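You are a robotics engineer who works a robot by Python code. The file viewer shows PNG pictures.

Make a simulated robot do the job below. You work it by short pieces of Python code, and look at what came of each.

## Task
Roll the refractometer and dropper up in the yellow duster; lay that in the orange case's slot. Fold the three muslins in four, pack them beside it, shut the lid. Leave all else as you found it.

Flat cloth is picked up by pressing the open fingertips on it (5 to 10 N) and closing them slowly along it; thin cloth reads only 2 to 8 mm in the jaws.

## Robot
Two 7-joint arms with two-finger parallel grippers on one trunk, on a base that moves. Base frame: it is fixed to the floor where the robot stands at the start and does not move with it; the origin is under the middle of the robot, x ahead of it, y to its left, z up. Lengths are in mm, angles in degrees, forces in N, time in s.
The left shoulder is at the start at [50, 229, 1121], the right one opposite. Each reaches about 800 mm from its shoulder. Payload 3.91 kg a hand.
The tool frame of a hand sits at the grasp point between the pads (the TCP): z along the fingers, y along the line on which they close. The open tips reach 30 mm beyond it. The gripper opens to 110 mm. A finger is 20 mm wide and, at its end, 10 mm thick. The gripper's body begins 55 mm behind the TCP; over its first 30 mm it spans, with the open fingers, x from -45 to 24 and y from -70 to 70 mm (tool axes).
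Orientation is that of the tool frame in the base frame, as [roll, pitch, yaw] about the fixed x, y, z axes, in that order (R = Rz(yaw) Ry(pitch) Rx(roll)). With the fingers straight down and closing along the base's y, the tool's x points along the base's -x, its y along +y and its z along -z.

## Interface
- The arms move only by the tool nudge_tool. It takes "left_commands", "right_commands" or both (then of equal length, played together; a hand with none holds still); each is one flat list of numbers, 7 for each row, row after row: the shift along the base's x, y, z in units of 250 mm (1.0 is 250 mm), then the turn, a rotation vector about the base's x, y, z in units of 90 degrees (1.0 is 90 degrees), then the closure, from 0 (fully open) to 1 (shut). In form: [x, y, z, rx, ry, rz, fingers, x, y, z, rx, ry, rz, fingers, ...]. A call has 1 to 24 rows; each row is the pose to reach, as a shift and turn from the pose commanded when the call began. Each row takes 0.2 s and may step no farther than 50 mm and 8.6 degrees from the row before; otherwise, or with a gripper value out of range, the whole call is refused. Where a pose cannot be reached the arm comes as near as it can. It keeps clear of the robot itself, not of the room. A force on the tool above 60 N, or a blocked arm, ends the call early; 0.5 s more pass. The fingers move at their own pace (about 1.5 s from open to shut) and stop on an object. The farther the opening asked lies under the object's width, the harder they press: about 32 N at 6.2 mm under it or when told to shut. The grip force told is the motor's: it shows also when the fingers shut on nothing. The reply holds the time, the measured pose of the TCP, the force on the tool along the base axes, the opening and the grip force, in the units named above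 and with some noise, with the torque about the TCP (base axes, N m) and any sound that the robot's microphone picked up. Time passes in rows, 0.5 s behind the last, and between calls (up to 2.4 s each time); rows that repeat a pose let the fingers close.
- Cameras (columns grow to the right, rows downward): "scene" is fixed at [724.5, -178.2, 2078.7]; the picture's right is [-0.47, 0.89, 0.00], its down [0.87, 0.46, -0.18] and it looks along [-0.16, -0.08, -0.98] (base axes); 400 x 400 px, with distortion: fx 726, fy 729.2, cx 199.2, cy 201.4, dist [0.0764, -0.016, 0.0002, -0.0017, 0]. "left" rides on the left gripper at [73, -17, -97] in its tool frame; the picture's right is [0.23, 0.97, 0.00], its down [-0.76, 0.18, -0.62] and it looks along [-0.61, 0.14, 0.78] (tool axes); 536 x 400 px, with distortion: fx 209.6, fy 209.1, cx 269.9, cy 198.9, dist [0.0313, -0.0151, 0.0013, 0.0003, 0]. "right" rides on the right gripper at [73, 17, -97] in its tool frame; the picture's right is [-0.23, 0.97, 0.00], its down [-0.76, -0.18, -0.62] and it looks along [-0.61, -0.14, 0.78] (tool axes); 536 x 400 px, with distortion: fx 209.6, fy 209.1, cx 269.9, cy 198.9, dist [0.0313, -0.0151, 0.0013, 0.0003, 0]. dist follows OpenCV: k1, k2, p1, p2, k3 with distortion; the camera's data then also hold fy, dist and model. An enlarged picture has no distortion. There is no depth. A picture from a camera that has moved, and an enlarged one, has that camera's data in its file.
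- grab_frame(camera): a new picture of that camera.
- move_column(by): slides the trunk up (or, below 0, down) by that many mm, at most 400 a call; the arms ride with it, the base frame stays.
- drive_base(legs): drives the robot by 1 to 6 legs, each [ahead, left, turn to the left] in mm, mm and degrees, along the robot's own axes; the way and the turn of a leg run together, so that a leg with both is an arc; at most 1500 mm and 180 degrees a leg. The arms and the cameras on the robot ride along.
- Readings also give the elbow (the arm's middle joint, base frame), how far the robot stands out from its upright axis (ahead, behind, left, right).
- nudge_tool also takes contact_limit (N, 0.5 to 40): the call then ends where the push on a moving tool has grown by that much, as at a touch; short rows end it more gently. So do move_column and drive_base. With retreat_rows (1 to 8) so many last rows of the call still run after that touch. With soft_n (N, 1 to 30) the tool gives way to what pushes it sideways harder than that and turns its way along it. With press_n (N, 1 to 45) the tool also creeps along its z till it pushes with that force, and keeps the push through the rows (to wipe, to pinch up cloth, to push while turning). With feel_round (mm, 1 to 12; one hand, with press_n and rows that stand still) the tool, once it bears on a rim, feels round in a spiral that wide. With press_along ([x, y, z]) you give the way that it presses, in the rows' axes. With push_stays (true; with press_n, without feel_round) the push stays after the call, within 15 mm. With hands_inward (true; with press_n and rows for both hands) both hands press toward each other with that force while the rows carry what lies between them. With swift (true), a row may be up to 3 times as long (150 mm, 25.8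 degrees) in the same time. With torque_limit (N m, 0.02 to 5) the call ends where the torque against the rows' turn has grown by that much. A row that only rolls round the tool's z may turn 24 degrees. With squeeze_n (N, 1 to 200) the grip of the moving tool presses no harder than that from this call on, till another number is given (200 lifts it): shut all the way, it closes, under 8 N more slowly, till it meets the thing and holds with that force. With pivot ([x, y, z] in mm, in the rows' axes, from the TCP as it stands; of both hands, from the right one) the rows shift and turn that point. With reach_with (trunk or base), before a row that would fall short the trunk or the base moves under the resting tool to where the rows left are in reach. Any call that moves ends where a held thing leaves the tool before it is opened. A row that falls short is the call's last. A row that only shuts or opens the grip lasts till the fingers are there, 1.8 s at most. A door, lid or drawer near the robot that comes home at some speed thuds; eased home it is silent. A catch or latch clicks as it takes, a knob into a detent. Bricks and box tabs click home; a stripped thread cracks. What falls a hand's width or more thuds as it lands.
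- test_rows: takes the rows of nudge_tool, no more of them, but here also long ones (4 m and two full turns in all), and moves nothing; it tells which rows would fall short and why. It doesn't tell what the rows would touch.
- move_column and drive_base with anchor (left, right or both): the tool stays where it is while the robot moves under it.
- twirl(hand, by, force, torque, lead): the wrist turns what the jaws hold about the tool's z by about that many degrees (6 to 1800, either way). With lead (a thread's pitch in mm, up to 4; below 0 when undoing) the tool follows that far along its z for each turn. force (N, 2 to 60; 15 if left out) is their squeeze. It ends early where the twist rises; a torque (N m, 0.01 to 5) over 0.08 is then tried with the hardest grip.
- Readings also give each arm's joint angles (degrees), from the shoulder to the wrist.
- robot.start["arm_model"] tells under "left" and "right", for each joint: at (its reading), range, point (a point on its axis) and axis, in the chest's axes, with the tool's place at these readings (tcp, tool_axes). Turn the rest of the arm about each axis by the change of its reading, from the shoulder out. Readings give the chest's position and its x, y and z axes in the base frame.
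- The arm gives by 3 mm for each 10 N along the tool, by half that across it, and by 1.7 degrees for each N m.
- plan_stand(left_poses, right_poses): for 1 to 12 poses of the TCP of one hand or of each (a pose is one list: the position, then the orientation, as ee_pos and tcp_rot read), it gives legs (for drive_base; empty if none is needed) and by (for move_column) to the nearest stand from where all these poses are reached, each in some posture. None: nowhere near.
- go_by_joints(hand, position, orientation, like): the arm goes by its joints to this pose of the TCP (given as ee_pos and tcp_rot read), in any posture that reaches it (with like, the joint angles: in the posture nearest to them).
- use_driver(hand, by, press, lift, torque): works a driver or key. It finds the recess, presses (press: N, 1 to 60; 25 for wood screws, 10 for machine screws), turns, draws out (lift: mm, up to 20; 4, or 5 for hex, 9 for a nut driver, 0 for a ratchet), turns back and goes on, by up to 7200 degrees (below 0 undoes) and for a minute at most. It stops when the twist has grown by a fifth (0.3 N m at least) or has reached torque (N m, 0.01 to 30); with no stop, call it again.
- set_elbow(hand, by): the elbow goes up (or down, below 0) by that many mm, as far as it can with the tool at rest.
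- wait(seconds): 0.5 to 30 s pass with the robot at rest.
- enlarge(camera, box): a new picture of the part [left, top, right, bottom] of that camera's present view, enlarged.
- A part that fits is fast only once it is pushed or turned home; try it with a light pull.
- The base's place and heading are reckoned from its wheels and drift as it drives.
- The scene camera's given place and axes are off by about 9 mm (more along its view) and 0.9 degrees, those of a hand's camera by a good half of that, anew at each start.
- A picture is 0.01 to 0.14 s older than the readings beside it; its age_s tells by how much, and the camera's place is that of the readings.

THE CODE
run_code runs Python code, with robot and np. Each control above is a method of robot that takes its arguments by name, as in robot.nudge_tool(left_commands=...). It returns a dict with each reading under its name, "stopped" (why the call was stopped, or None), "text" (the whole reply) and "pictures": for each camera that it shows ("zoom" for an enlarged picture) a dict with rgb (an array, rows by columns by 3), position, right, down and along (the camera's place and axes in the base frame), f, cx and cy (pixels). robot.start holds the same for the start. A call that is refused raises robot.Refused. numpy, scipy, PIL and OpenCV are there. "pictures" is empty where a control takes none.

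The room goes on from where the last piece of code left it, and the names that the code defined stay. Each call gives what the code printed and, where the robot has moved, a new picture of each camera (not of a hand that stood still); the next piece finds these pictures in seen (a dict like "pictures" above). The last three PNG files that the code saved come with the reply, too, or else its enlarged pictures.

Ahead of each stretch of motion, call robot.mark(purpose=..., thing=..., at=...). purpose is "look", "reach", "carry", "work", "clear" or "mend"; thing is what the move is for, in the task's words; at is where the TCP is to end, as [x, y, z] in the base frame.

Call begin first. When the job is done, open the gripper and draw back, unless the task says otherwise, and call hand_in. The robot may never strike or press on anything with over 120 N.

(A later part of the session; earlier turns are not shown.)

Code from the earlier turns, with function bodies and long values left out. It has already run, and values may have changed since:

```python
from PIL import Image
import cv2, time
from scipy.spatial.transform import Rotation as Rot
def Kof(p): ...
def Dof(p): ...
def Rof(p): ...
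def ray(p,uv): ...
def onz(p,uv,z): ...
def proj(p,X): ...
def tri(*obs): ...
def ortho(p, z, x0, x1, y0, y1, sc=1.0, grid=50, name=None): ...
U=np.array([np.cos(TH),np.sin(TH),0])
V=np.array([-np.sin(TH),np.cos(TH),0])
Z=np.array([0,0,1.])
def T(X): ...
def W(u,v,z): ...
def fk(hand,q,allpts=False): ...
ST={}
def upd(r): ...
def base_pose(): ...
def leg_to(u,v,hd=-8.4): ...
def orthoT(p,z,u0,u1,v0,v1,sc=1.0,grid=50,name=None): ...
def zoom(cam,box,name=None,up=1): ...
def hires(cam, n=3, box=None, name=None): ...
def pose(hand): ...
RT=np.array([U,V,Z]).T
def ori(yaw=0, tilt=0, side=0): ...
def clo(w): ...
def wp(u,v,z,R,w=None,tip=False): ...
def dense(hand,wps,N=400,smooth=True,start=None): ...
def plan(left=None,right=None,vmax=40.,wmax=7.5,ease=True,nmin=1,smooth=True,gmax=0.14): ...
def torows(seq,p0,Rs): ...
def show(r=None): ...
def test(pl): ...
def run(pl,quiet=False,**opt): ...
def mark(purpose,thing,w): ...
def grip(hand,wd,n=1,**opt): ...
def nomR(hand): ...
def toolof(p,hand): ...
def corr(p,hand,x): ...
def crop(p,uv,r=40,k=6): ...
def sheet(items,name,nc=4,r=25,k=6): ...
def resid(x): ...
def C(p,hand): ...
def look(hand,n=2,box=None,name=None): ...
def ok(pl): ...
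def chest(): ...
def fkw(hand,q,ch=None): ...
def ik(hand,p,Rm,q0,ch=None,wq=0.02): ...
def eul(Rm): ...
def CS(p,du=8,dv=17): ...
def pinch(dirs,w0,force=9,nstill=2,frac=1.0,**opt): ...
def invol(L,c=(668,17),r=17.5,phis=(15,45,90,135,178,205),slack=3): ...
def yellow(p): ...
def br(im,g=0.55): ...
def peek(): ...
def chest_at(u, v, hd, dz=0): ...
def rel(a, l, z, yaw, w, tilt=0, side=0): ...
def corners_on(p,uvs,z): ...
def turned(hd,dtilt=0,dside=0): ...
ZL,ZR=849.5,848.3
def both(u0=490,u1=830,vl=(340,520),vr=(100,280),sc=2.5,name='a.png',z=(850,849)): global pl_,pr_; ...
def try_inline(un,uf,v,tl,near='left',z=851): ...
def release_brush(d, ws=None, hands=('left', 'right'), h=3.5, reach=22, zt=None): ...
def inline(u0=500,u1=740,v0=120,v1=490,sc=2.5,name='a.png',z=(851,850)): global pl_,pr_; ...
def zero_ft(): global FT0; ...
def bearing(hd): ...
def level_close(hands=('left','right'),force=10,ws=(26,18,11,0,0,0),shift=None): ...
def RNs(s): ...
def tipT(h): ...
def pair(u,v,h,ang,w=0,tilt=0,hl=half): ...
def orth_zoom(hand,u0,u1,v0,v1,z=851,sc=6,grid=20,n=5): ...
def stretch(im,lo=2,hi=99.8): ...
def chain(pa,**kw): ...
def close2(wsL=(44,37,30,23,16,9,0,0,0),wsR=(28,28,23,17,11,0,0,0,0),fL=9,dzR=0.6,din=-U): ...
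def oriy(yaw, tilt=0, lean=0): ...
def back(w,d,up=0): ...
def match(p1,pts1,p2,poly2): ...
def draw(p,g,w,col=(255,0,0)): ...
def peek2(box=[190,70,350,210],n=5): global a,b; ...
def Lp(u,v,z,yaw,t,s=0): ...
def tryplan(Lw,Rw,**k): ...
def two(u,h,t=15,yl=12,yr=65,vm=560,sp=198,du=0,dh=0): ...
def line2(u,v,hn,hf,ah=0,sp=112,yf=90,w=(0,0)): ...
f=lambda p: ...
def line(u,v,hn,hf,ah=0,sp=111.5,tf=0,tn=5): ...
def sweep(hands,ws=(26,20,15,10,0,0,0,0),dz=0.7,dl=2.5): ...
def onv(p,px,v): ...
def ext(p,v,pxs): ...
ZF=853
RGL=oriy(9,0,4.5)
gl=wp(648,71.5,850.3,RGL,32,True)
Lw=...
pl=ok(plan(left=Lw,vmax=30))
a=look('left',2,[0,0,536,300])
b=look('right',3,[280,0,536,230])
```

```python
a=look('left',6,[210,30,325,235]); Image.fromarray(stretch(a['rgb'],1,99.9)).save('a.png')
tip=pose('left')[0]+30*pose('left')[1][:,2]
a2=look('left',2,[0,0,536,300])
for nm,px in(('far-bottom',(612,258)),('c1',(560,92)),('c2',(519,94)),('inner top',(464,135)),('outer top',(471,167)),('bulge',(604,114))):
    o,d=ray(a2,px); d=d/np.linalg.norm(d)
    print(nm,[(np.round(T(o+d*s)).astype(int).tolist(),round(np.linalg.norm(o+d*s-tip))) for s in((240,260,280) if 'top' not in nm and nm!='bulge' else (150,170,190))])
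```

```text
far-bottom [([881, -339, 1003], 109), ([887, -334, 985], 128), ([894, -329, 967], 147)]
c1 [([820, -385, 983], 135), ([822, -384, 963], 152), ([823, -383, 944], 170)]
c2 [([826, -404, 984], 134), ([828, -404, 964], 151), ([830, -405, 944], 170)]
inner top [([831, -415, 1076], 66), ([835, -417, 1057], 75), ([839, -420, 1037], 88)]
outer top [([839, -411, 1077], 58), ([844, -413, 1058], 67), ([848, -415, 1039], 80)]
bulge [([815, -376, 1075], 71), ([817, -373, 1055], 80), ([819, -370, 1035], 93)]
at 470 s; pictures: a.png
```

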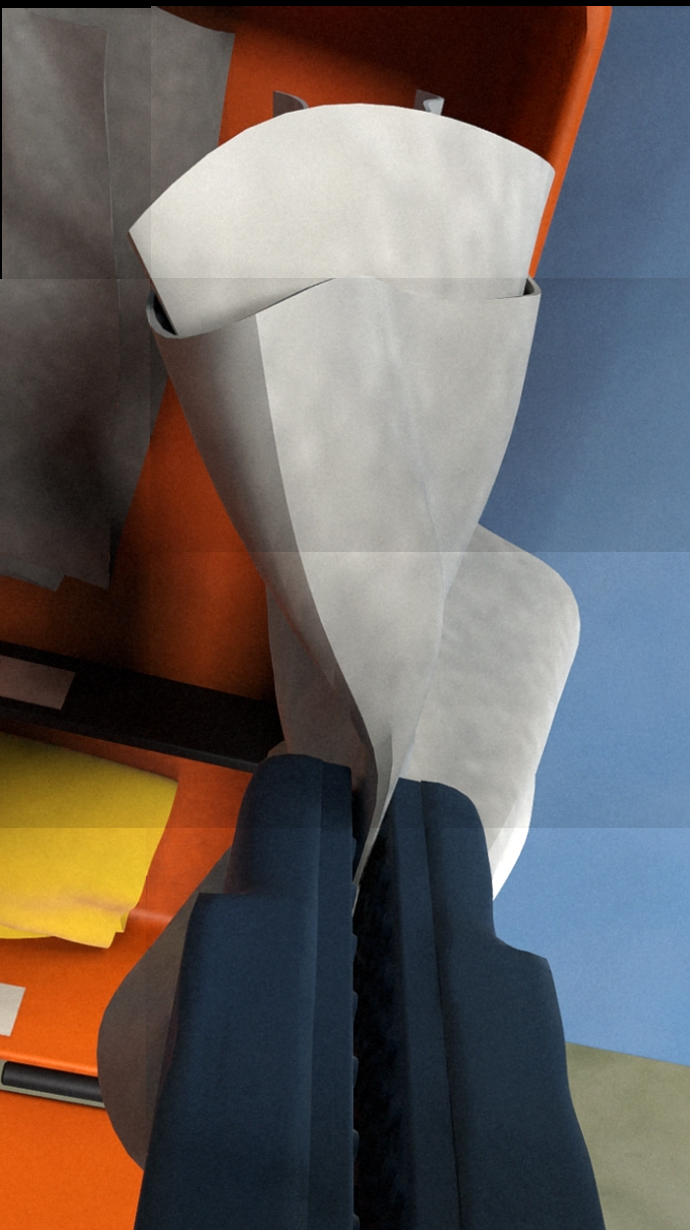

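```python
Lb=[wp(u,v,ZF+h,oriy(y,t),0,True) for u,v,h,y,t in[(886,-406,232,2,1),(889,-410,165,2,0),(890,-414,126,2,0),(892,-442,114,2,0),(894,-476,95,1,1),(896,-510,69,1,3),(898,-537,42,1,5),(898,-552,26,1,6)]]
pl=ok(plan(left=Lb,vmax=20)); mark('carry','white muslin',Lb[-1]); r=run(pl)
a=look('left',2,[0,0,536,300]); b=look('right',3,[280,0,536,230])
Image.fromarray(np.hstack([stretch(orthoT(a,862,780,1020,-690,-350,2.6,20)),stretch(orthoT(b,862,780,1020,-690,-350,2.6,20))])).save('a.png')
Image.fromarray(stretch(a['rgb'])).save('b.png')
```

```text
L tcp [ 894.6 -551.4  909.3] tip [ 897.7 -551.5  879.5] z [0.1, -0.0, -0.99] y [-0.02, 1.0, -0.01] F [-0.2 -0.2  0.4] w 2.7 gf 8.9 q [91, -11, -100, 38, -86, 81, -129] elb [ 663.5 -337.8 1122. ]
R tcp [ 846.7 -734.5 1115. ] tip [ 849.7 -735.  1085.2] z [0.1, -0.02, -0.99] y [0.17, 0.99, 0.0] F [0.1 0.1 0.3] w 29.1 gf 0.0 q [111, 40, -89, 77, -82, 104, -132] elb [ 595.5 -897.7 1210. ]
t 474.2 chest [ 312.9 -484.7 1120.9] stopped None
left joints allow a turn about the tool's z of: [40.0, -300.0]
at 474 s; pictures: scene, left, a.png, b.png
```

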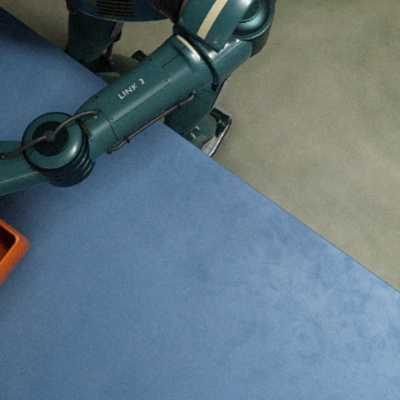

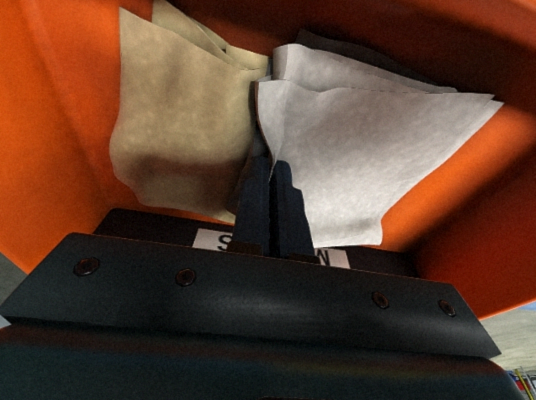

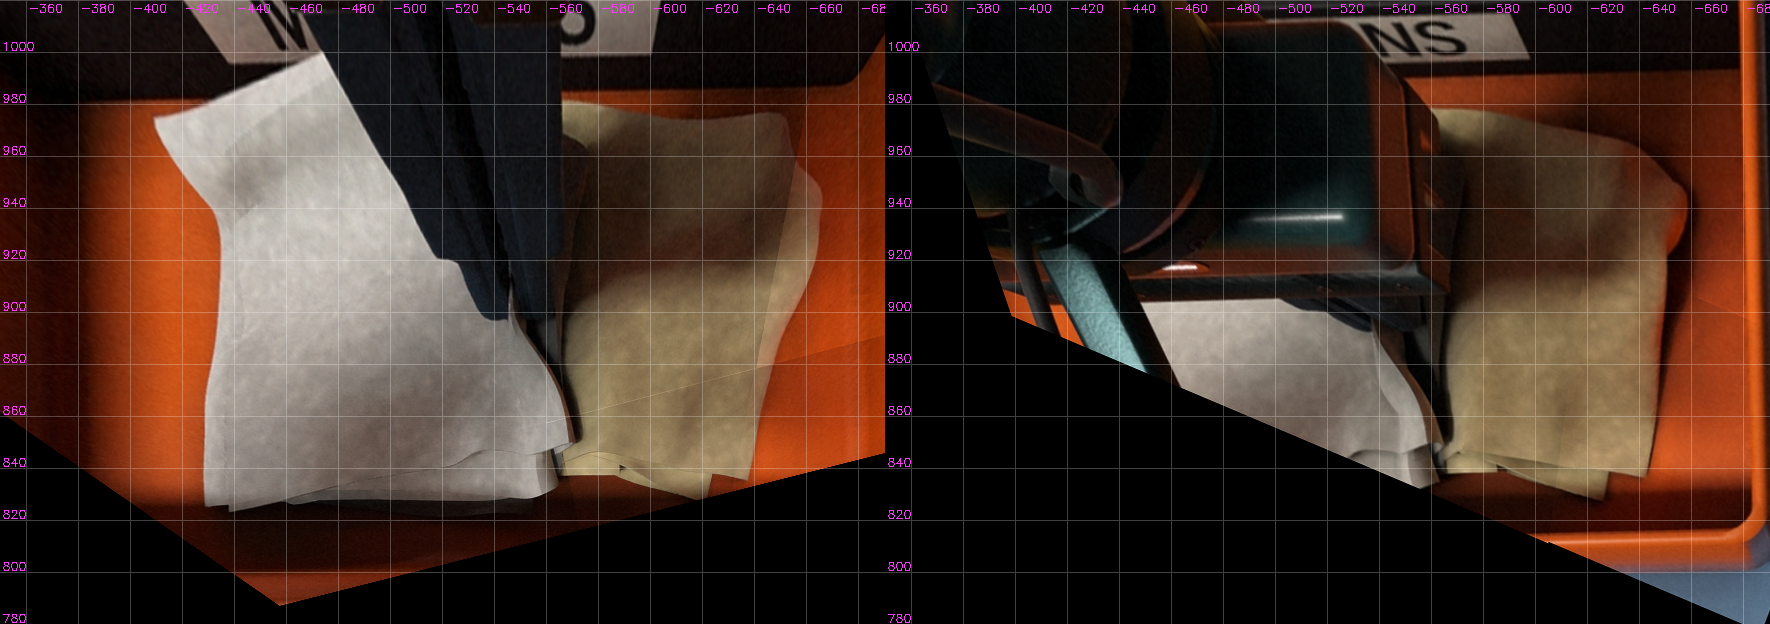

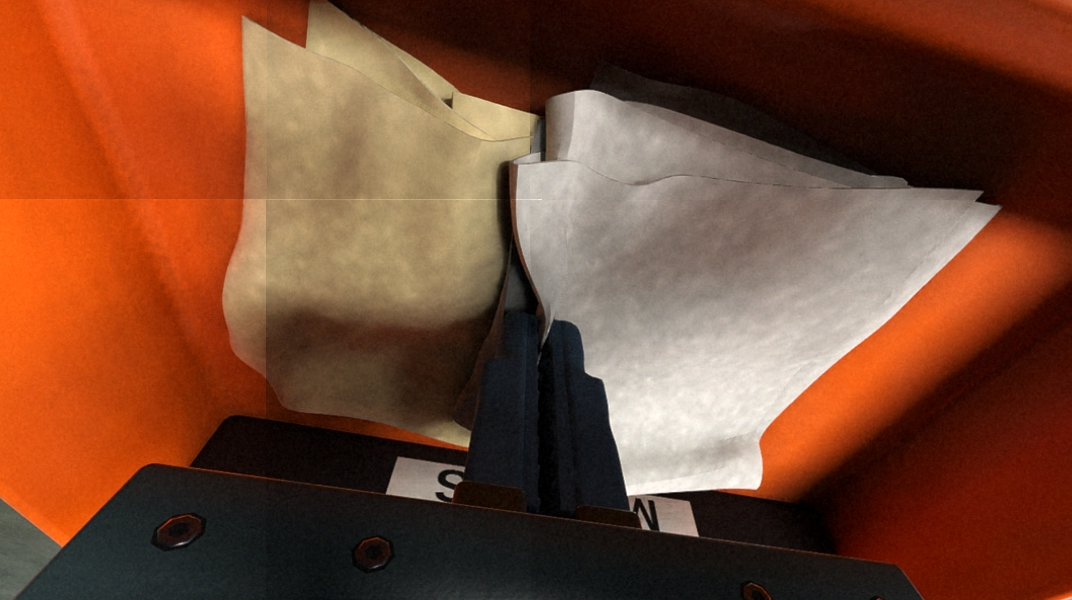

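```python
p,Rm=pose('left')
ra={'left':[(p-V*3-Z*1,Rm,clo(10)),(p-V*7-Z*2,Rm,clo(19)),(p-V*14-Z*1,Rm,clo(19)),(p-V*21+Z*3,Rm,clo(19)),(p-V*22+Z*16,Rm,clo(19))]}
Lw=[wp(893,-560,950,oriy(1,5),22,True),wp(875,-480,1010,oriy(2,3),26,True),wp(850,-400,1045,oriy(2,0),30,True)]
pl=ok(chain(ra,left=Lw,vmax=36))
mark('clear','white muslin',Lw[-1]); r=run(pl)
a=look('left',4,[0,0,300,240]); b=look('right',4,[280,0,536,230])
Image.fromarray(stretch(a['rgb'])).save('a.png'); Image.fromarray(stretch(b['rgb'])).save('b.png')
```

```text
L tcp [ 849.5 -399.8 1074.9] tip [ 849.6 -399.8 1044.9] z [0.0, -0.0, -1.0] y [-0.03, 1.0, -0.0] F [-0.3  0.1  0.4] w 30.6 gf 0.1 q [108, 18, -92, 69, -76, 99, -127] elb [ 651.1 -179.8 1212. ]
R tcp [ 846.7 -734.6 1114.9] tip [ 849.7 -735.1 1085.1] z [0.1, -0.02, -0.99] y [0.17, 0.99, 0.0] F [0.5 0.1 0.3] w 29.1 gf 0.1 q [110, 40, -89, 78, -82, 103, -132] elb [ 595.5 -897.7 1210. ]
t 477.6 chest [ 312.7 -484.8 1121.8] stopped None
left joints allow a turn about the tool's z of: [40.0, -320.0]
at 478 s; pictures: scene, left, a.png, b.png
```

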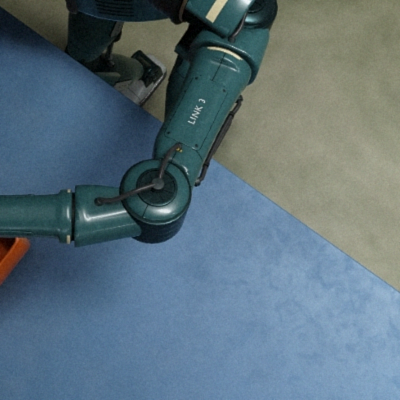

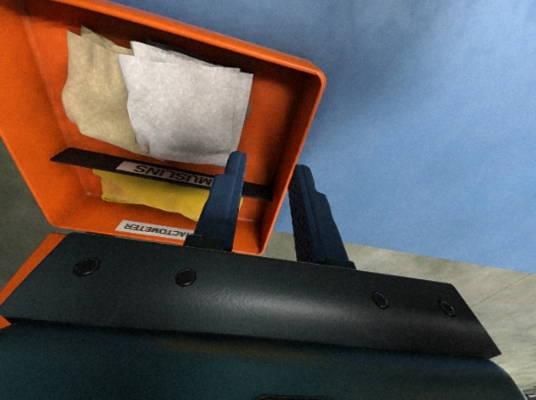

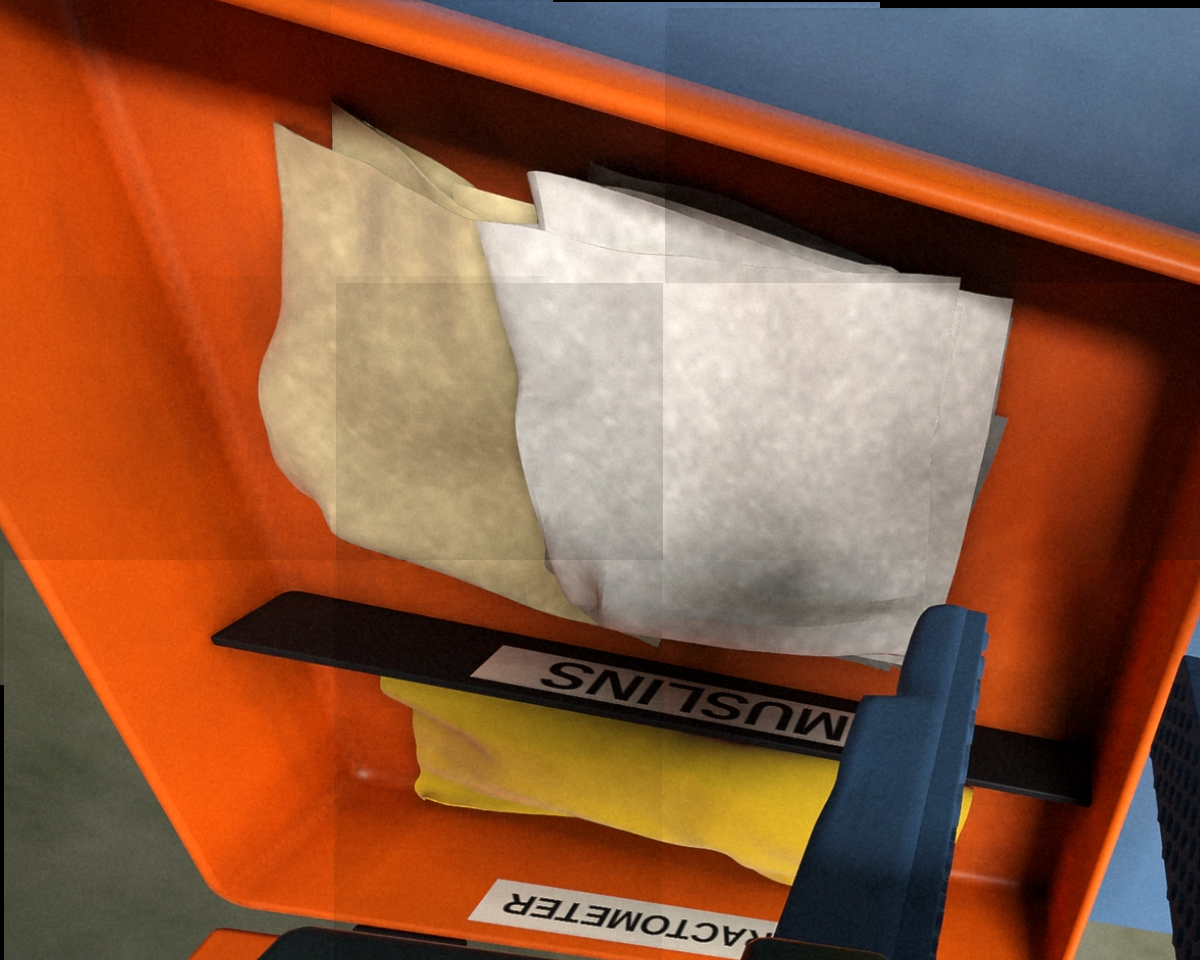

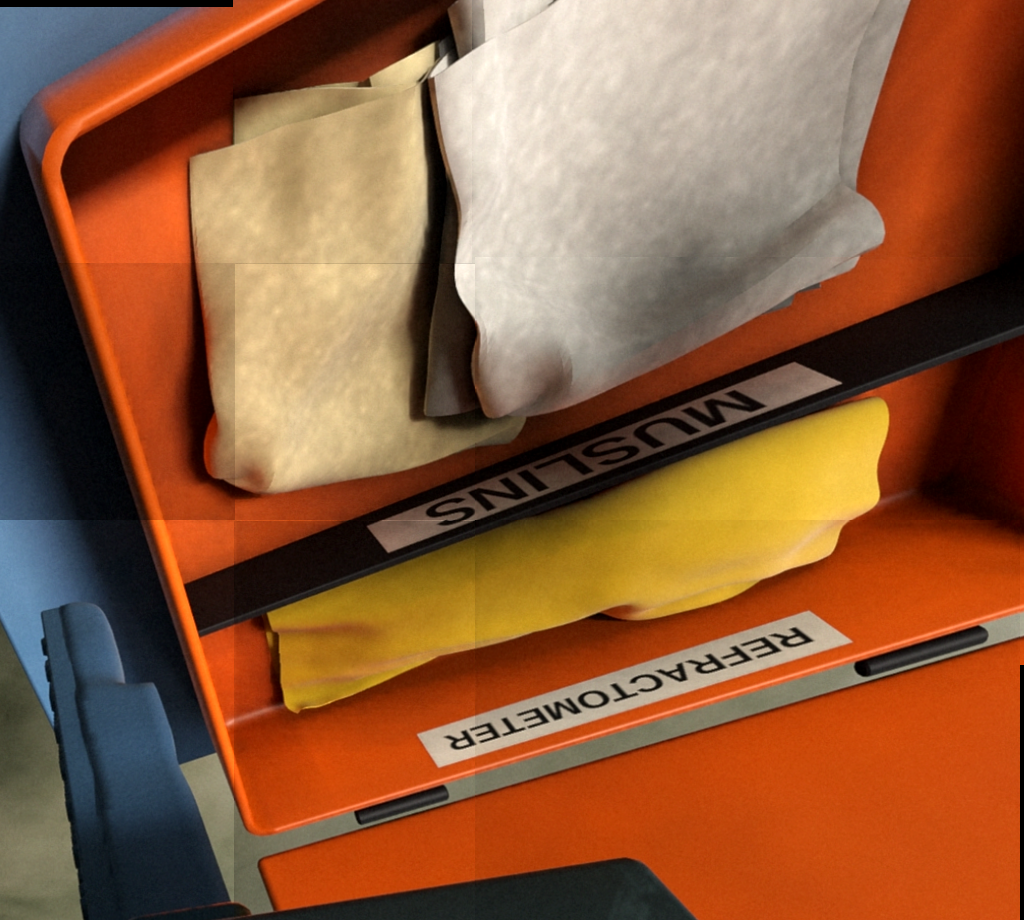

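```python
print('lid corner',[(T(x),e) for x,e in[tri((a,(218,931)),(b,(258,862)))]],'rim corner',[(T(x),e) for x,e in[tri((a,(228,893)),(b,(254,832)))]])
print('white loop',[(T(x),e) for x,e in[tri((a,(595,615)),(b,(497,415)))]])
for px in[(357,818),(447,792),(858,670),(987,633)]: print([T(onz(b,px,z)).tolist() for z in(930,935)])
# lid's right edge, seen from the right camera
for px in[(258,862),(285,918)]: print('edge',T(onv(b,px,-689)))
def oril(beta,side=1,yaw=0):
    # fingers point forward, beta below level; closing axis in the upright plane; side=+1 puts the camera on the left
    z=np.array([np.cos(np.radians(beta)),0,-np.sin(np.radians(beta))]); x=np.array([0,side,0.]); y=np.cross(z,x)
    return RT@Rot.from_euler('z',yaw,degrees=True).as_matrix()@np.c_[x,y,z]
c0,Rc0=chest()
for dz in(80,120,160):
  for beta in(25,30,35):
    out=[]
    for side in(1,-1):
        R_=oril(beta,side); e=np.array([1162,-650,1233.]); zt=RT.T@R_[:,2]; up=np.array([-zt[2],0,zt[0]])
        tip=e+22*zt-up*38; g=wp(*tip,R_,76,True)
        q,err=ik('right',g[0],g[1],[100,20,-88,40,-82,60,-20 if side>0 else -160],(c0+Z*dz,Rc0)); out.append((np.round(q).astype(int).tolist(),round(err,1)))
    print(dz,beta,out)
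```

```text
lid corner [(array([1106.7, -684.2,  940.5]), [0.1, 0.1])] rim corner [(array([1093. , -681.9,  932.6]), [0.5, 0.5])]
white loop [(array([ 959.2, -553.9,  881.8]), [1.7, 1.7])]
[[1107.5016472372504, -634.4444219657332, 930.0], [1101.362913279999, -635.6915908878607, 935.0]]
[[1106.703585749301, -594.0658489100924, 930.0], [1100.5792187125485, -596.0399239136533, 935.0]]
[[1101.518920671122, -434.85872765681466, 930.0], [1095.4878893887148, -439.6988926652662, 935.0]]
[[1100.8957202410559, -391.7902133015033, 930.0], [1094.875907982707, -397.405709448082, 935.0]]
edge [1022.6 -689.  1006.6]
edge [ 993.  -689.  1053.1]
80 25 [([98, -2, -100, 8, -95, 33, -72], np.float64(2.2)), ([112, 6, -146, 44, -127, 16, -171], np.float64(39.3))]
80 30 [([99, -3, -99, 8, -93, 38, -74], np.float64(8.2)), ([113, 7, -146, 47, -126, 17, -171], np.float64(51.8))]
80 35 [([100, -2, -99, 8, -91, 42, -76], np.float64(15.1)), ([115, 8, -146, 50, -125, 17, -171], np.float64(64.6))]
120 25 [([96, 1, -104, 16, -101, 30, -62], np.float64(0.1)), ([108, 6, -146, 42, -128, 16, -171], np.float64(32.1))]
120 30 [([96, -3, -100, 8, -94, 35, -73], np.float64(4.2)), ([109, 7, -146, 45, -127, 17, -171], np.float64(44.4))]
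120 35 [([97, -2, -99, 8, -92, 40, -75], np.float64(10.6)), ([111, 7, -146, 48, -125, 17, -171], np.float64(57.0))]
160 25 [([93, 2, -107, 18, -105, 27, -55], np.float64(0.0)), ([104, 5, -146, 39, -128, 16, -171], np.float64(25.9))]
160 30 [([92, -2, -101, 8, -95, 32, -71], np.float64(2.2)), ([105, 6, -146, 43, -127, 16, -171], np.float64(37.9))]
160 35 [([93, -3, -99, 8, -93, 37, -74], np.float64(8.0)), ([107, 7, -146, 46, -126, 17, -171], np.float64(50.3))]
at 478 s; pictures: none, as the robot has not moved
```

```python
print(ST['trunk travel left (down, up)'])
mark('reach','case lid',W(1150,-650,1215)); r=upd(robot.move_column(by=155)); show(r)
```

```text
[-341.0, 162.0]
L tcp [ 850.3 -399.9 1228.9] tip [ 850.3 -399.9 1198.9] z [0.0, -0.0, -1.0] y [-0.03, 1.0, -0.0] F [-0.8 -0.1  0.2] w 30.6 gf 0.1 q [107, 18, -92, 69, -76, 99, -127] elb [ 652.2 -179.6 1366. ]
R tcp [ 846.9 -734.5 1268.8] tip [ 849.9 -735.  1239. ] z [0.1, -0.02, -0.99] y [0.17, 0.99, 0.0] F [ 0.6 -0.3  0. ] w 29.1 gf 0.0 q [111, 40, -89, 78, -82, 103, -132] elb [ 595.7 -898.4 1365.9]
t 480.2 chest [ 312.9 -484.7 1276.6] stopped None
at 480 s; pictures: scene, right, left
```

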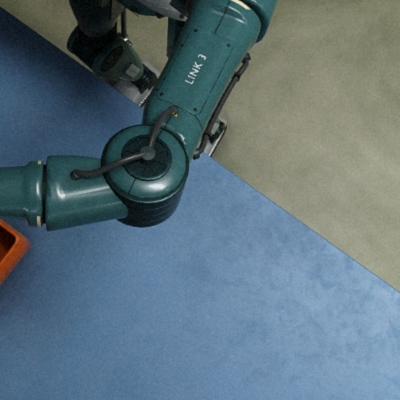

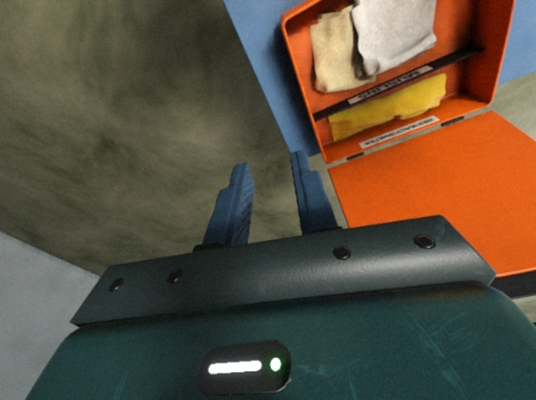

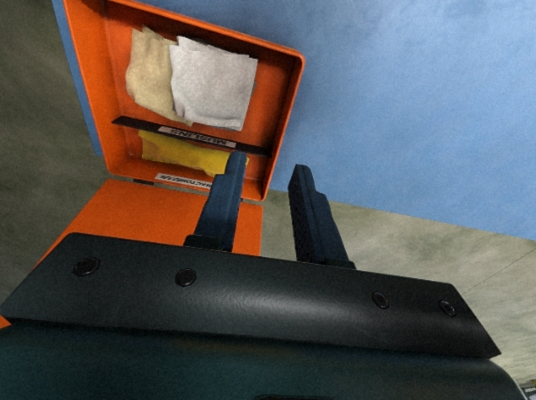

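```python
b_top=look('right',6,[450,230,536,340]); Image.fromarray(br(b_top['rgb'])).save('a.png')
b=look('right',3,[270,0,536,330]); Image.fromarray(br(b['rgb'])).save('b.png')
a=look('left',3,[0,0,330,330])
```

```text
at 480 s; pictures: a.png, b.png
```

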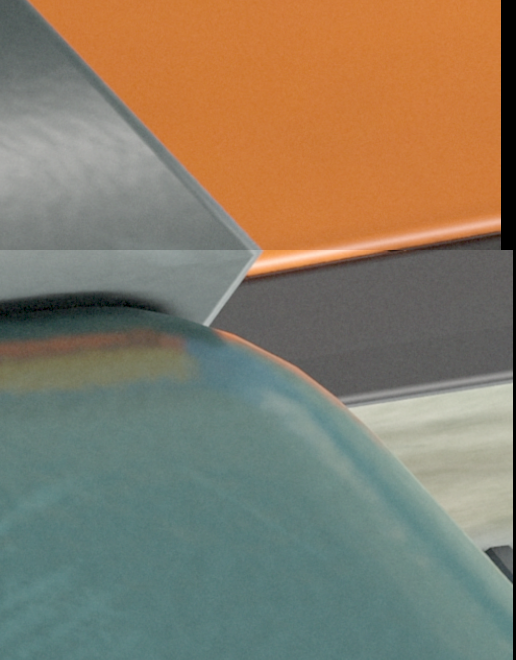

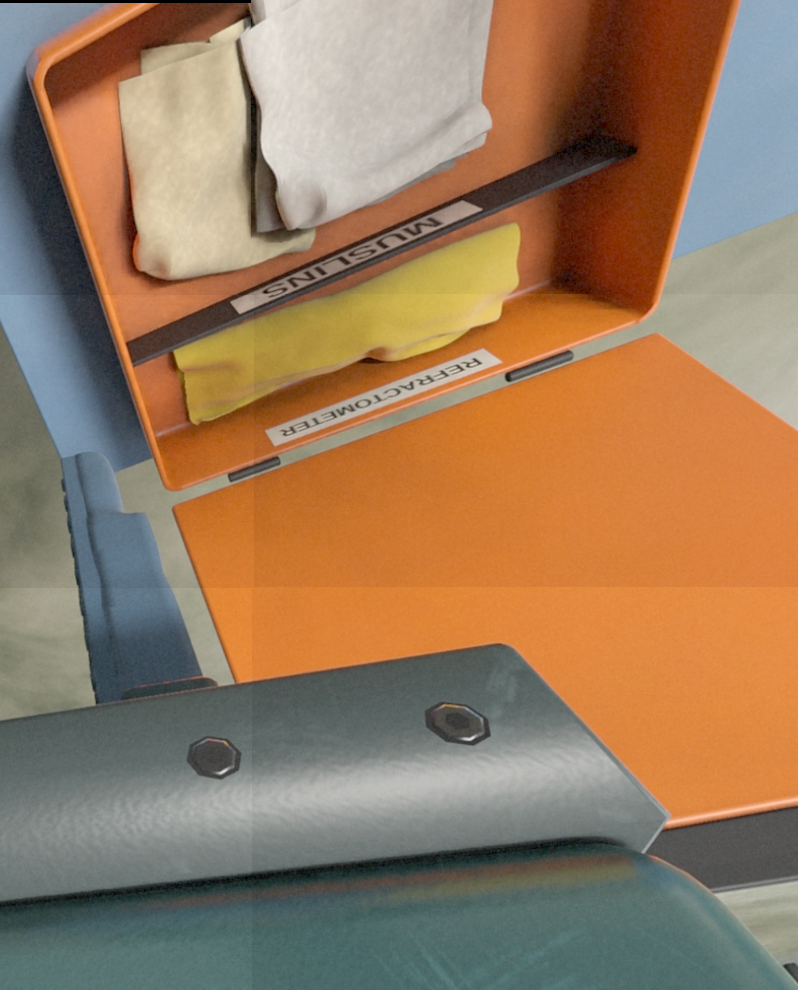

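```python
X1,e1=tri((b,(174,507)),(a,(106*3,180*3))); print(T(X1),e1)
def onlid(p,px,lean=8.8,u0=1103.0):
    n=np.array([np.cos(np.radians(lean)),0.023*np.cos(np.radians(lean)),-np.sin(np.radians(lean))]); n=U*n[0]+V*n[1]+Z*n[2]
    o,d=ray(p,px); return o+d*(((W(u0,-520,940)-o)@n)/(d@n))
for px in[(174,507),(238,680),(658,335),(797,428),(670,827),(797,806),(712,891),(797,880)]: print(px,T(onlid(b,px)))
```

```text
[1097.4 -683.4  955.6] [1.3, 1.3]
(174, 507) [1107.  -682.8  941.8]
(238, 680) [1132.1 -681.7 1104.1]
(658, 335) [1099.3 -350.   941.1]
(797, 428) [1115.1 -346.  1043.9]
(670, 827) [1148.2 -523.1 1231.8]
(797, 806) [1147.2 -476.3 1232.3]
(712, 891) [1152.5 -524.5 1259. ]
(797, 880) [1151.9 -495.2 1259.6]
at 480 s; pictures: none, as the robot has not moved
```

```python
HU,HZ,RHO,TH=1101.,933.,302.5,5.5
def cage(th,beta,v,d=18,w=None,clr=0.,rho=RHO,play=6):
    t=np.radians(th); r_=np.array([-np.cos(t),0,np.sin(t)]); n_=np.array([np.sin(t),0,np.cos(t)])
    H=np.array([HU-0.023*(v+520),v,HZ]); be=np.radians(beta); zt=np.array([np.cos(be),0,-np.sin(be)]); up=np.array([np.sin(be),0,np.cos(be)])
    g=np.radians(th-beta); need=d*np.tan(max(g,0))+TH/np.cos(g)
    if w is None: w=need+play
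    E=H+rho*r_+TH*n_                      # outer corner of the free edge, on the upper pad
    tip=E+d*zt+up*(clr-w/2)
    return wp(*tip,oril(beta,1,1.3),w,True)
pre=back(cage(98.8,28,-650,18,92,5),55)
Rw=[wp(900,-725,1262,ori(-35,25),45,True),wp(1010,-680,1262,ori(-72,50),75,True),pre]
Lw=[wp(780,-320,1190,ori(-10,3),30,True),wp(700,-230,1150,ori(-28,7),30,True),wp(665,-195,1120,ori(-42,10),30,True)]
pl=plan(left=Lw,right=Rw,vmax=36,wmax=8)
arc=[cage(98.8,28,-650,18,92,5),cage(92,29,-650,18,None,0,play=12),cage(84,32,-650),cage(74,38,-648),cage(62,43,-640),cage(50,42,-610),cage(38,34,-560),cage(26,26,-522),cage(15,20,-518,18,rho=RHO+24),cage(5,16,-518,18,rho=RHO+26),cage(0,15,-518,18,rho=RHO+26)]
try: ok(chain(pl,right=arc)); print('ok')
except Exception as e: print(e)
```

```text
right hand would fall short: row 23, 24 (row 23: joint 3, 5 at its end (1 is at the shoulder); short by 20.0 mm and 2.0 degrees; another posture of the arm reaches the last pose; with reach_with the robot looks for a place from which the rows are in reach)
at 480 s; pictures: scene
```

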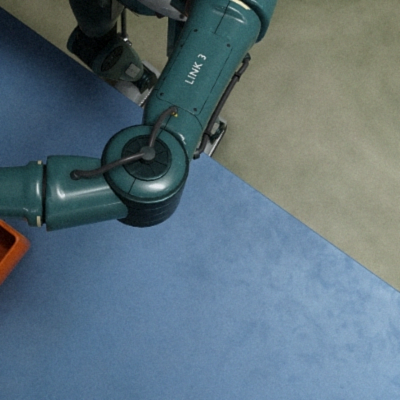

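```python
def cage2(th,beta,v,d=18,rho=RHO,play=6,yaw=1.3,w=None):
    # general cage: for a hand steeper than the lid, the edge rests on the lower pad
    t=np.radians(th); r_=np.array([-np.cos(t),0,np.sin(t)]); n_=np.array([np.sin(t),0,np.cos(t)])
    H=np.array([HU-0.023*(v+520),v,HZ]); R_=oril(beta,1,yaw); Rt=RT.T@R_; zt=Rt[:,2]; up=Rt[:,1]*np.sign(Rt[2,1])
    g=np.radians(th-beta); need=d*np.tan(abs(g))+TH/np.cos(g)
    if w is None: w=need+play
    if g>=0: tip=H+rho*r_+TH*n_+d*zt-up*need+up*w/2      # lower finger bears the lid
    else: tip=H+rho*r_+d*zt+up*w/2
    return wp(*tip,R_,w,True)
for be in(25,30,35,40):
  for ve in(-518,-545):
    arc=[cage(98.8,28,-650,18,92,5),cage(92,29,-650,18,None,0,play=12),cage2(84,32,-650),cage2(74,38,-648),cage2(62,43,-640),cage2(50,44,-615),cage2(38,max(38,be),-575),cage2(26,max(32,be),ve),cage2(15,be,ve,rho=RHO+24),cage2(5,be,ve,rho=RHO+26),cage2(0,be,ve,rho=RHO+26)]
    try: ok(chain(pl,right=arc)); print(be,ve,'ok')
    except Exception as e: print(be,ve,str(e)[:150])
```

```text
25 -518 ok
25 -545 right hand would fall short: row 24 (row 24: joint 3, 5 at its end (1 is at the shoulder); short by 11.0 mm and 1.0 degrees; another posture of the ar
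30 -518 ok
30 -545 ok
35 -518 ok
35 -545 ok
40 -518 ok
40 -545 ok
at 480 s; pictures: scene
```

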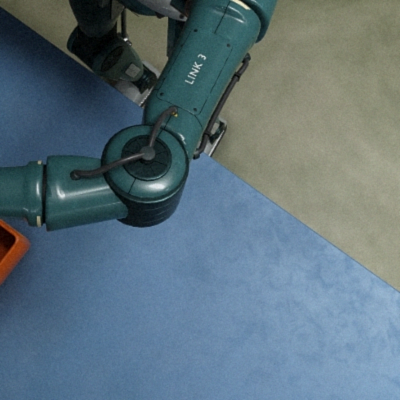

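```python
mark('reach','case lid',cage(98.8,28,-650,18,92,5)); r=run(ok(pl))
b=look('right',2,[0,0,536,300]); a=look('left',2,[0,0,536,300])
b1=dict(b,rgb=br(b['rgb']).copy())
def lidpts(th):
    t=np.radians(th); r_=np.array([-np.cos(t),0,np.sin(t)]); out=[]
    for v,rho in[(-682,8),(-682,RHO),(-348,RHO),(-348,8)]:
        out.append(W(*(np.array([HU-0.023*(v+520),v,HZ])+rho*r_)))
    return np.array(out)
def drawlid(p,th):
    P=lidpts(th)
    for i in range(3):
        pts=np.linspace(P[i],P[i+1],30); c=(pts-np.array(p['position']))@Rof(p); pts=pts[c[:,2]>30]
        if len(pts)>1: cv2.polylines(p['rgb'],[np.round(proj(p,pts)).astype(np.int32)],False,(0,255,0),1,cv2.LINE_AA)
drawlid(b1,98.8); Image.fromarray(np.vstack([b1['rgb'],br(a['rgb'])])).save('a.png')
```

```text
L tcp [ 659.  -195.2 1150.5] tip [ 664.4 -195.2 1121. ] z [0.18, 0.0, -0.98] y [0.66, 0.75, 0.12] F [ 0.3 -0.8  0.3] w 30.6 gf 0.1 q [103, 78, -90, 134, -88, 92, -166] elb [ 446.5   42.8 1296. ]
R tcp [1077.2 -651.4 1227.5] tip [1103.7 -650.8 1213.5] z [0.88, 0.02, -0.47] y [0.47, 0.0, 0.88] F [ 1.1  0.6 -0.7] w 93.0 gf 0.1 q [93, 22, -87, 58, -134, 47, -38] elb [ 654.8 -814.  1292. ]
t 483.5 chest [ 312.5 -484.8 1277.1] stopped None
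left joints allow a turn about the tool's z of: [0.0, -330.0]
right joints allow a turn about the tool's z of: [230.0, -150.0]
at 484 s; pictures: scene, right, left, a.png
```

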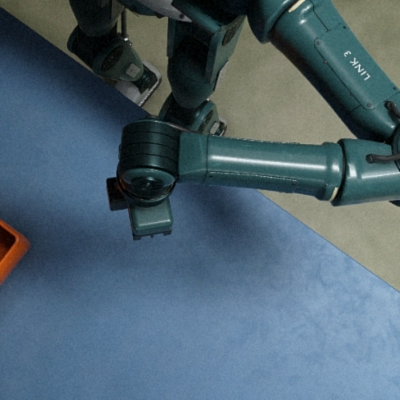

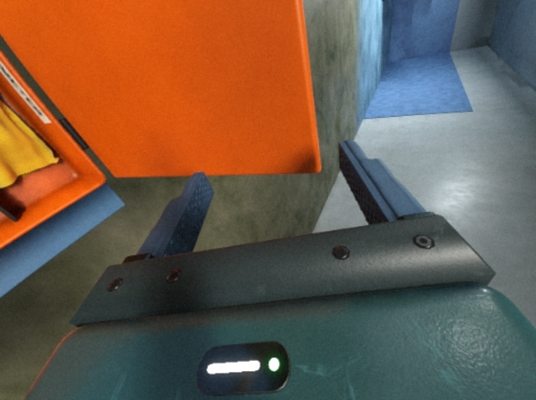

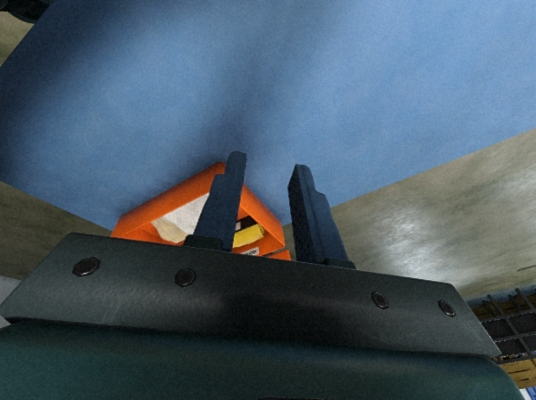

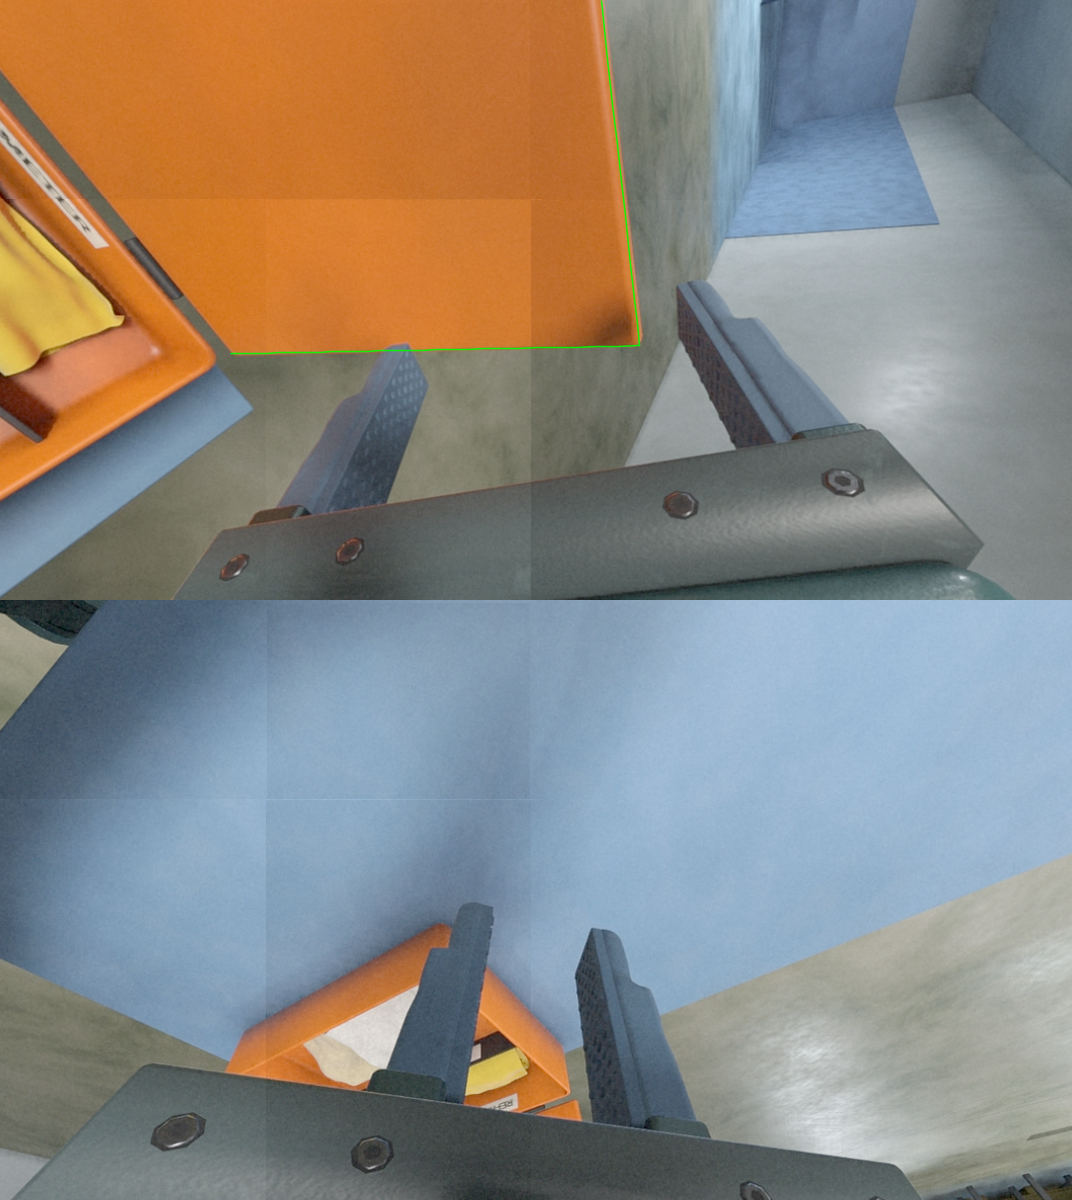

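```python
b_pre=b; zero_ft()
g=cage(98.8,28,-650,18,92,5); pl=ok(plan(right=[g],vmax=10))
mark('reach','case lid',g); r=run(pl,contact_limit=4)
b=look('right',3,[130,60,440,260]); b1=dict(b,rgb=br(b['rgb']).copy()); drawlid(b1,98.8); Image.fromarray(b1['rgb']).save('a.png')
```

```text
L tcp [ 659.2 -195.1 1150.4] tip [ 664.5 -195.1 1120.9] z [0.18, 0.0, -0.98] y [0.66, 0.75, 0.12] F [ 0.3 -0.5  0.1] w 30.6 gf 0.0 q [103, 78, -90, 134, -88, 92, -166] elb [ 446.5   42.8 1296. ]
R tcp [1125.5 -650.6 1200.3] tip [1151.9 -650.1 1186.1] z [0.88, 0.02, -0.47] y [0.47, 0.01, 0.88] F [ 1.6  1.  -0.7] w 93.0 gf 0.0 q [90, 8, -85, 30, -124, 36, -55] elb [ 670.6 -741.9 1278.9]
t 486.4 chest [ 312.5 -484.5 1277.1] stopped None
right joints allow a turn about the tool's z of: [240.0, -120.0]
at 486 s; pictures: scene, right, a.png
```

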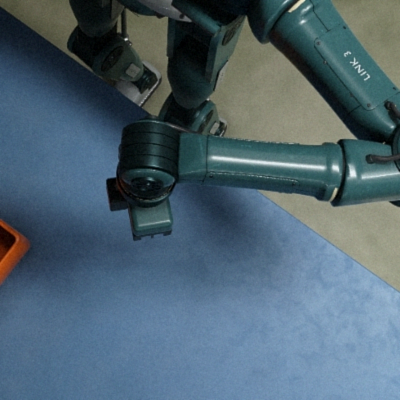

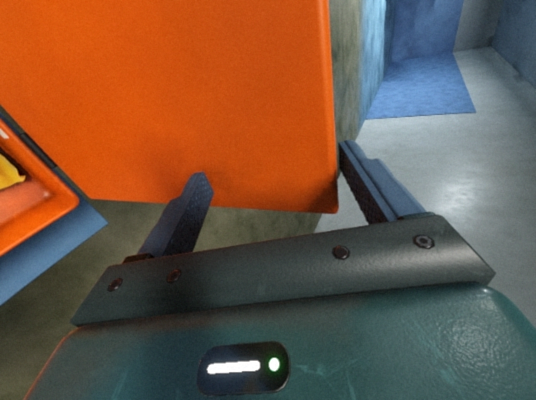

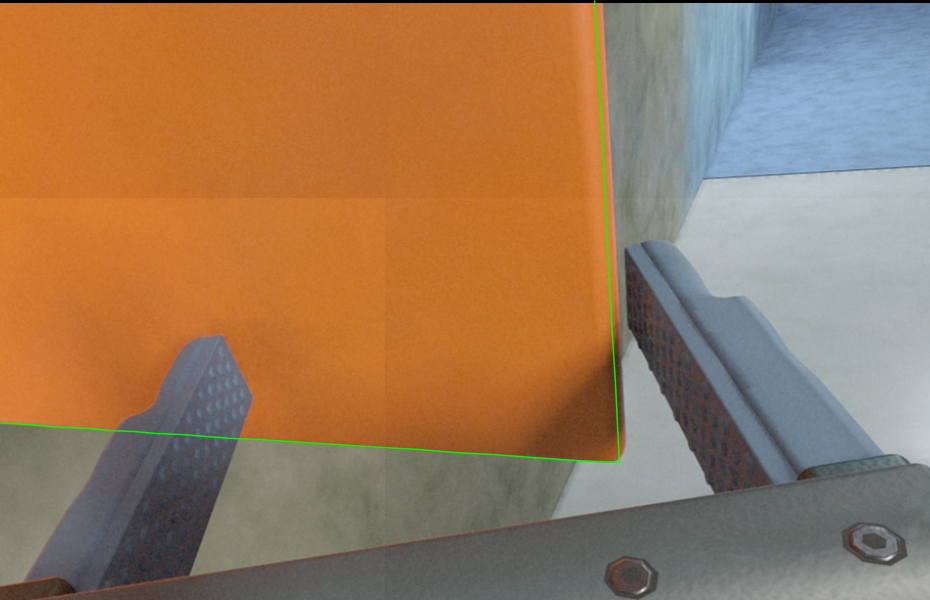

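```python
arc=[cage(97.5,28,-650,19,82,0),cage(92,29,-650,19,None,0,play=12),cage(86,31,-650,19,None,1,play=9),cage2(80,34,-650,19,play=7)]
pl=ok(plan(right=arc,vmax=9,gmax=0.06)); mark('work','case lid',arc[-1]); r=run(pl,contact_limit=12)
b=look('right',3,[130,40,440,260]); b1=dict(b,rgb=br(b['rgb']).copy()); drawlid(b1,80); Image.fromarray(b1['rgb']).save('a.png')
```

```text
L tcp [ 659.1 -195.2 1150.5] tip [ 664.4 -195.2 1121. ] z [0.18, 0.0, -0.98] y [0.66, 0.75, 0.12] F [ 0.5 -0.5  0.1] w 30.6 gf 0.0 q [104, 78, -91, 134, -88, 91, -166] elb [ 446.5   42.6 1297. ]
R tcp [1041.7 -650.6 1230.2] tip [1066.7 -650.1 1213.6] z [0.83, 0.02, -0.55] y [0.55, 0.01, 0.83] F [ 1.3  0.2 -0.5] w 33.6 gf 0.1 q [96, 26, -90, 68, -127, 54, -38] elb [ 645.8 -835.7 1308. ]
t 490.8 chest [ 312.6 -484.6 1277. ] stopped None
right joints allow a turn about the tool's z of: [240.0, -140.0]
at 491 s; pictures: scene, right, a.png
```

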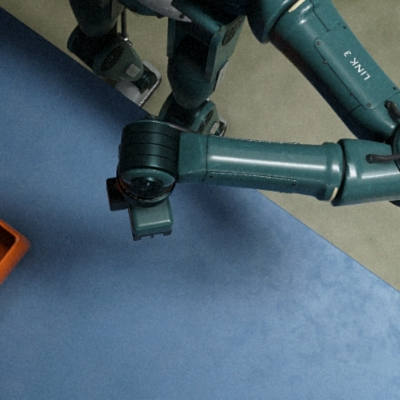

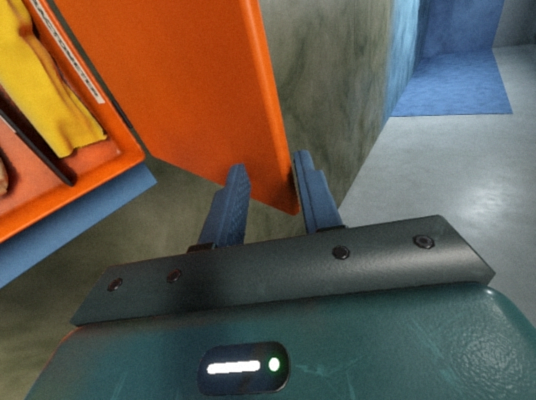

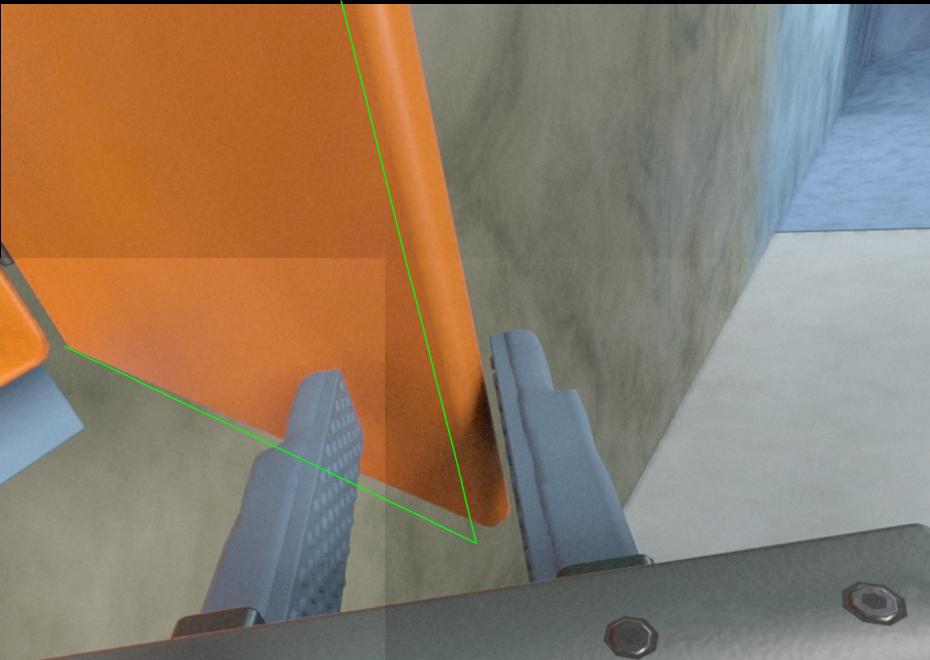

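```python
arc=[cage2(72,38,-648,22,play=7),cage2(61,43,-640,22,play=7),cage2(50,44,-618,21,play=8),cage2(42,41,-598,20,play=9)]
pl=ok(plan(right=arc,vmax=18,gmax=0.06)); mark('work','case lid',arc[-1]); r=run(pl)
b=look('right',3,[130,0,440,260]); b1=dict(b,rgb=br(b['rgb']).copy()); drawlid(b1,42); Image.fromarray(b1['rgb']).save('a.png')
```

```text
L tcp [ 659.2 -195.2 1150.5] tip [ 664.5 -195.2 1121. ] z [0.18, 0.0, -0.98] y [0.66, 0.75, 0.12] F [ 0.4 -0.5  0.2] w 30.6 gf 0.1 q [104, 78, -91, 134, -88, 91, -166] elb [ 446.5   42.6 1297. ]
R tcp [ 875.7 -598.4 1146.9] tip [ 898.3 -597.9 1127.1] z [0.75, 0.02, -0.66] y [0.66, 0.01, 0.75] F [ 0.8 -0.1 -1.2] w 15.6 gf 0.4 q [92, 36, -93, 109, -137, 74, -11] elb [ 623.3 -881.2 1283. ]
t 493.9 chest [ 312.6 -484.7 1277. ] stopped None
right joints allow a turn about the tool's z of: [220.0, -190.0]
at 494 s; pictures: scene, right, a.png
```

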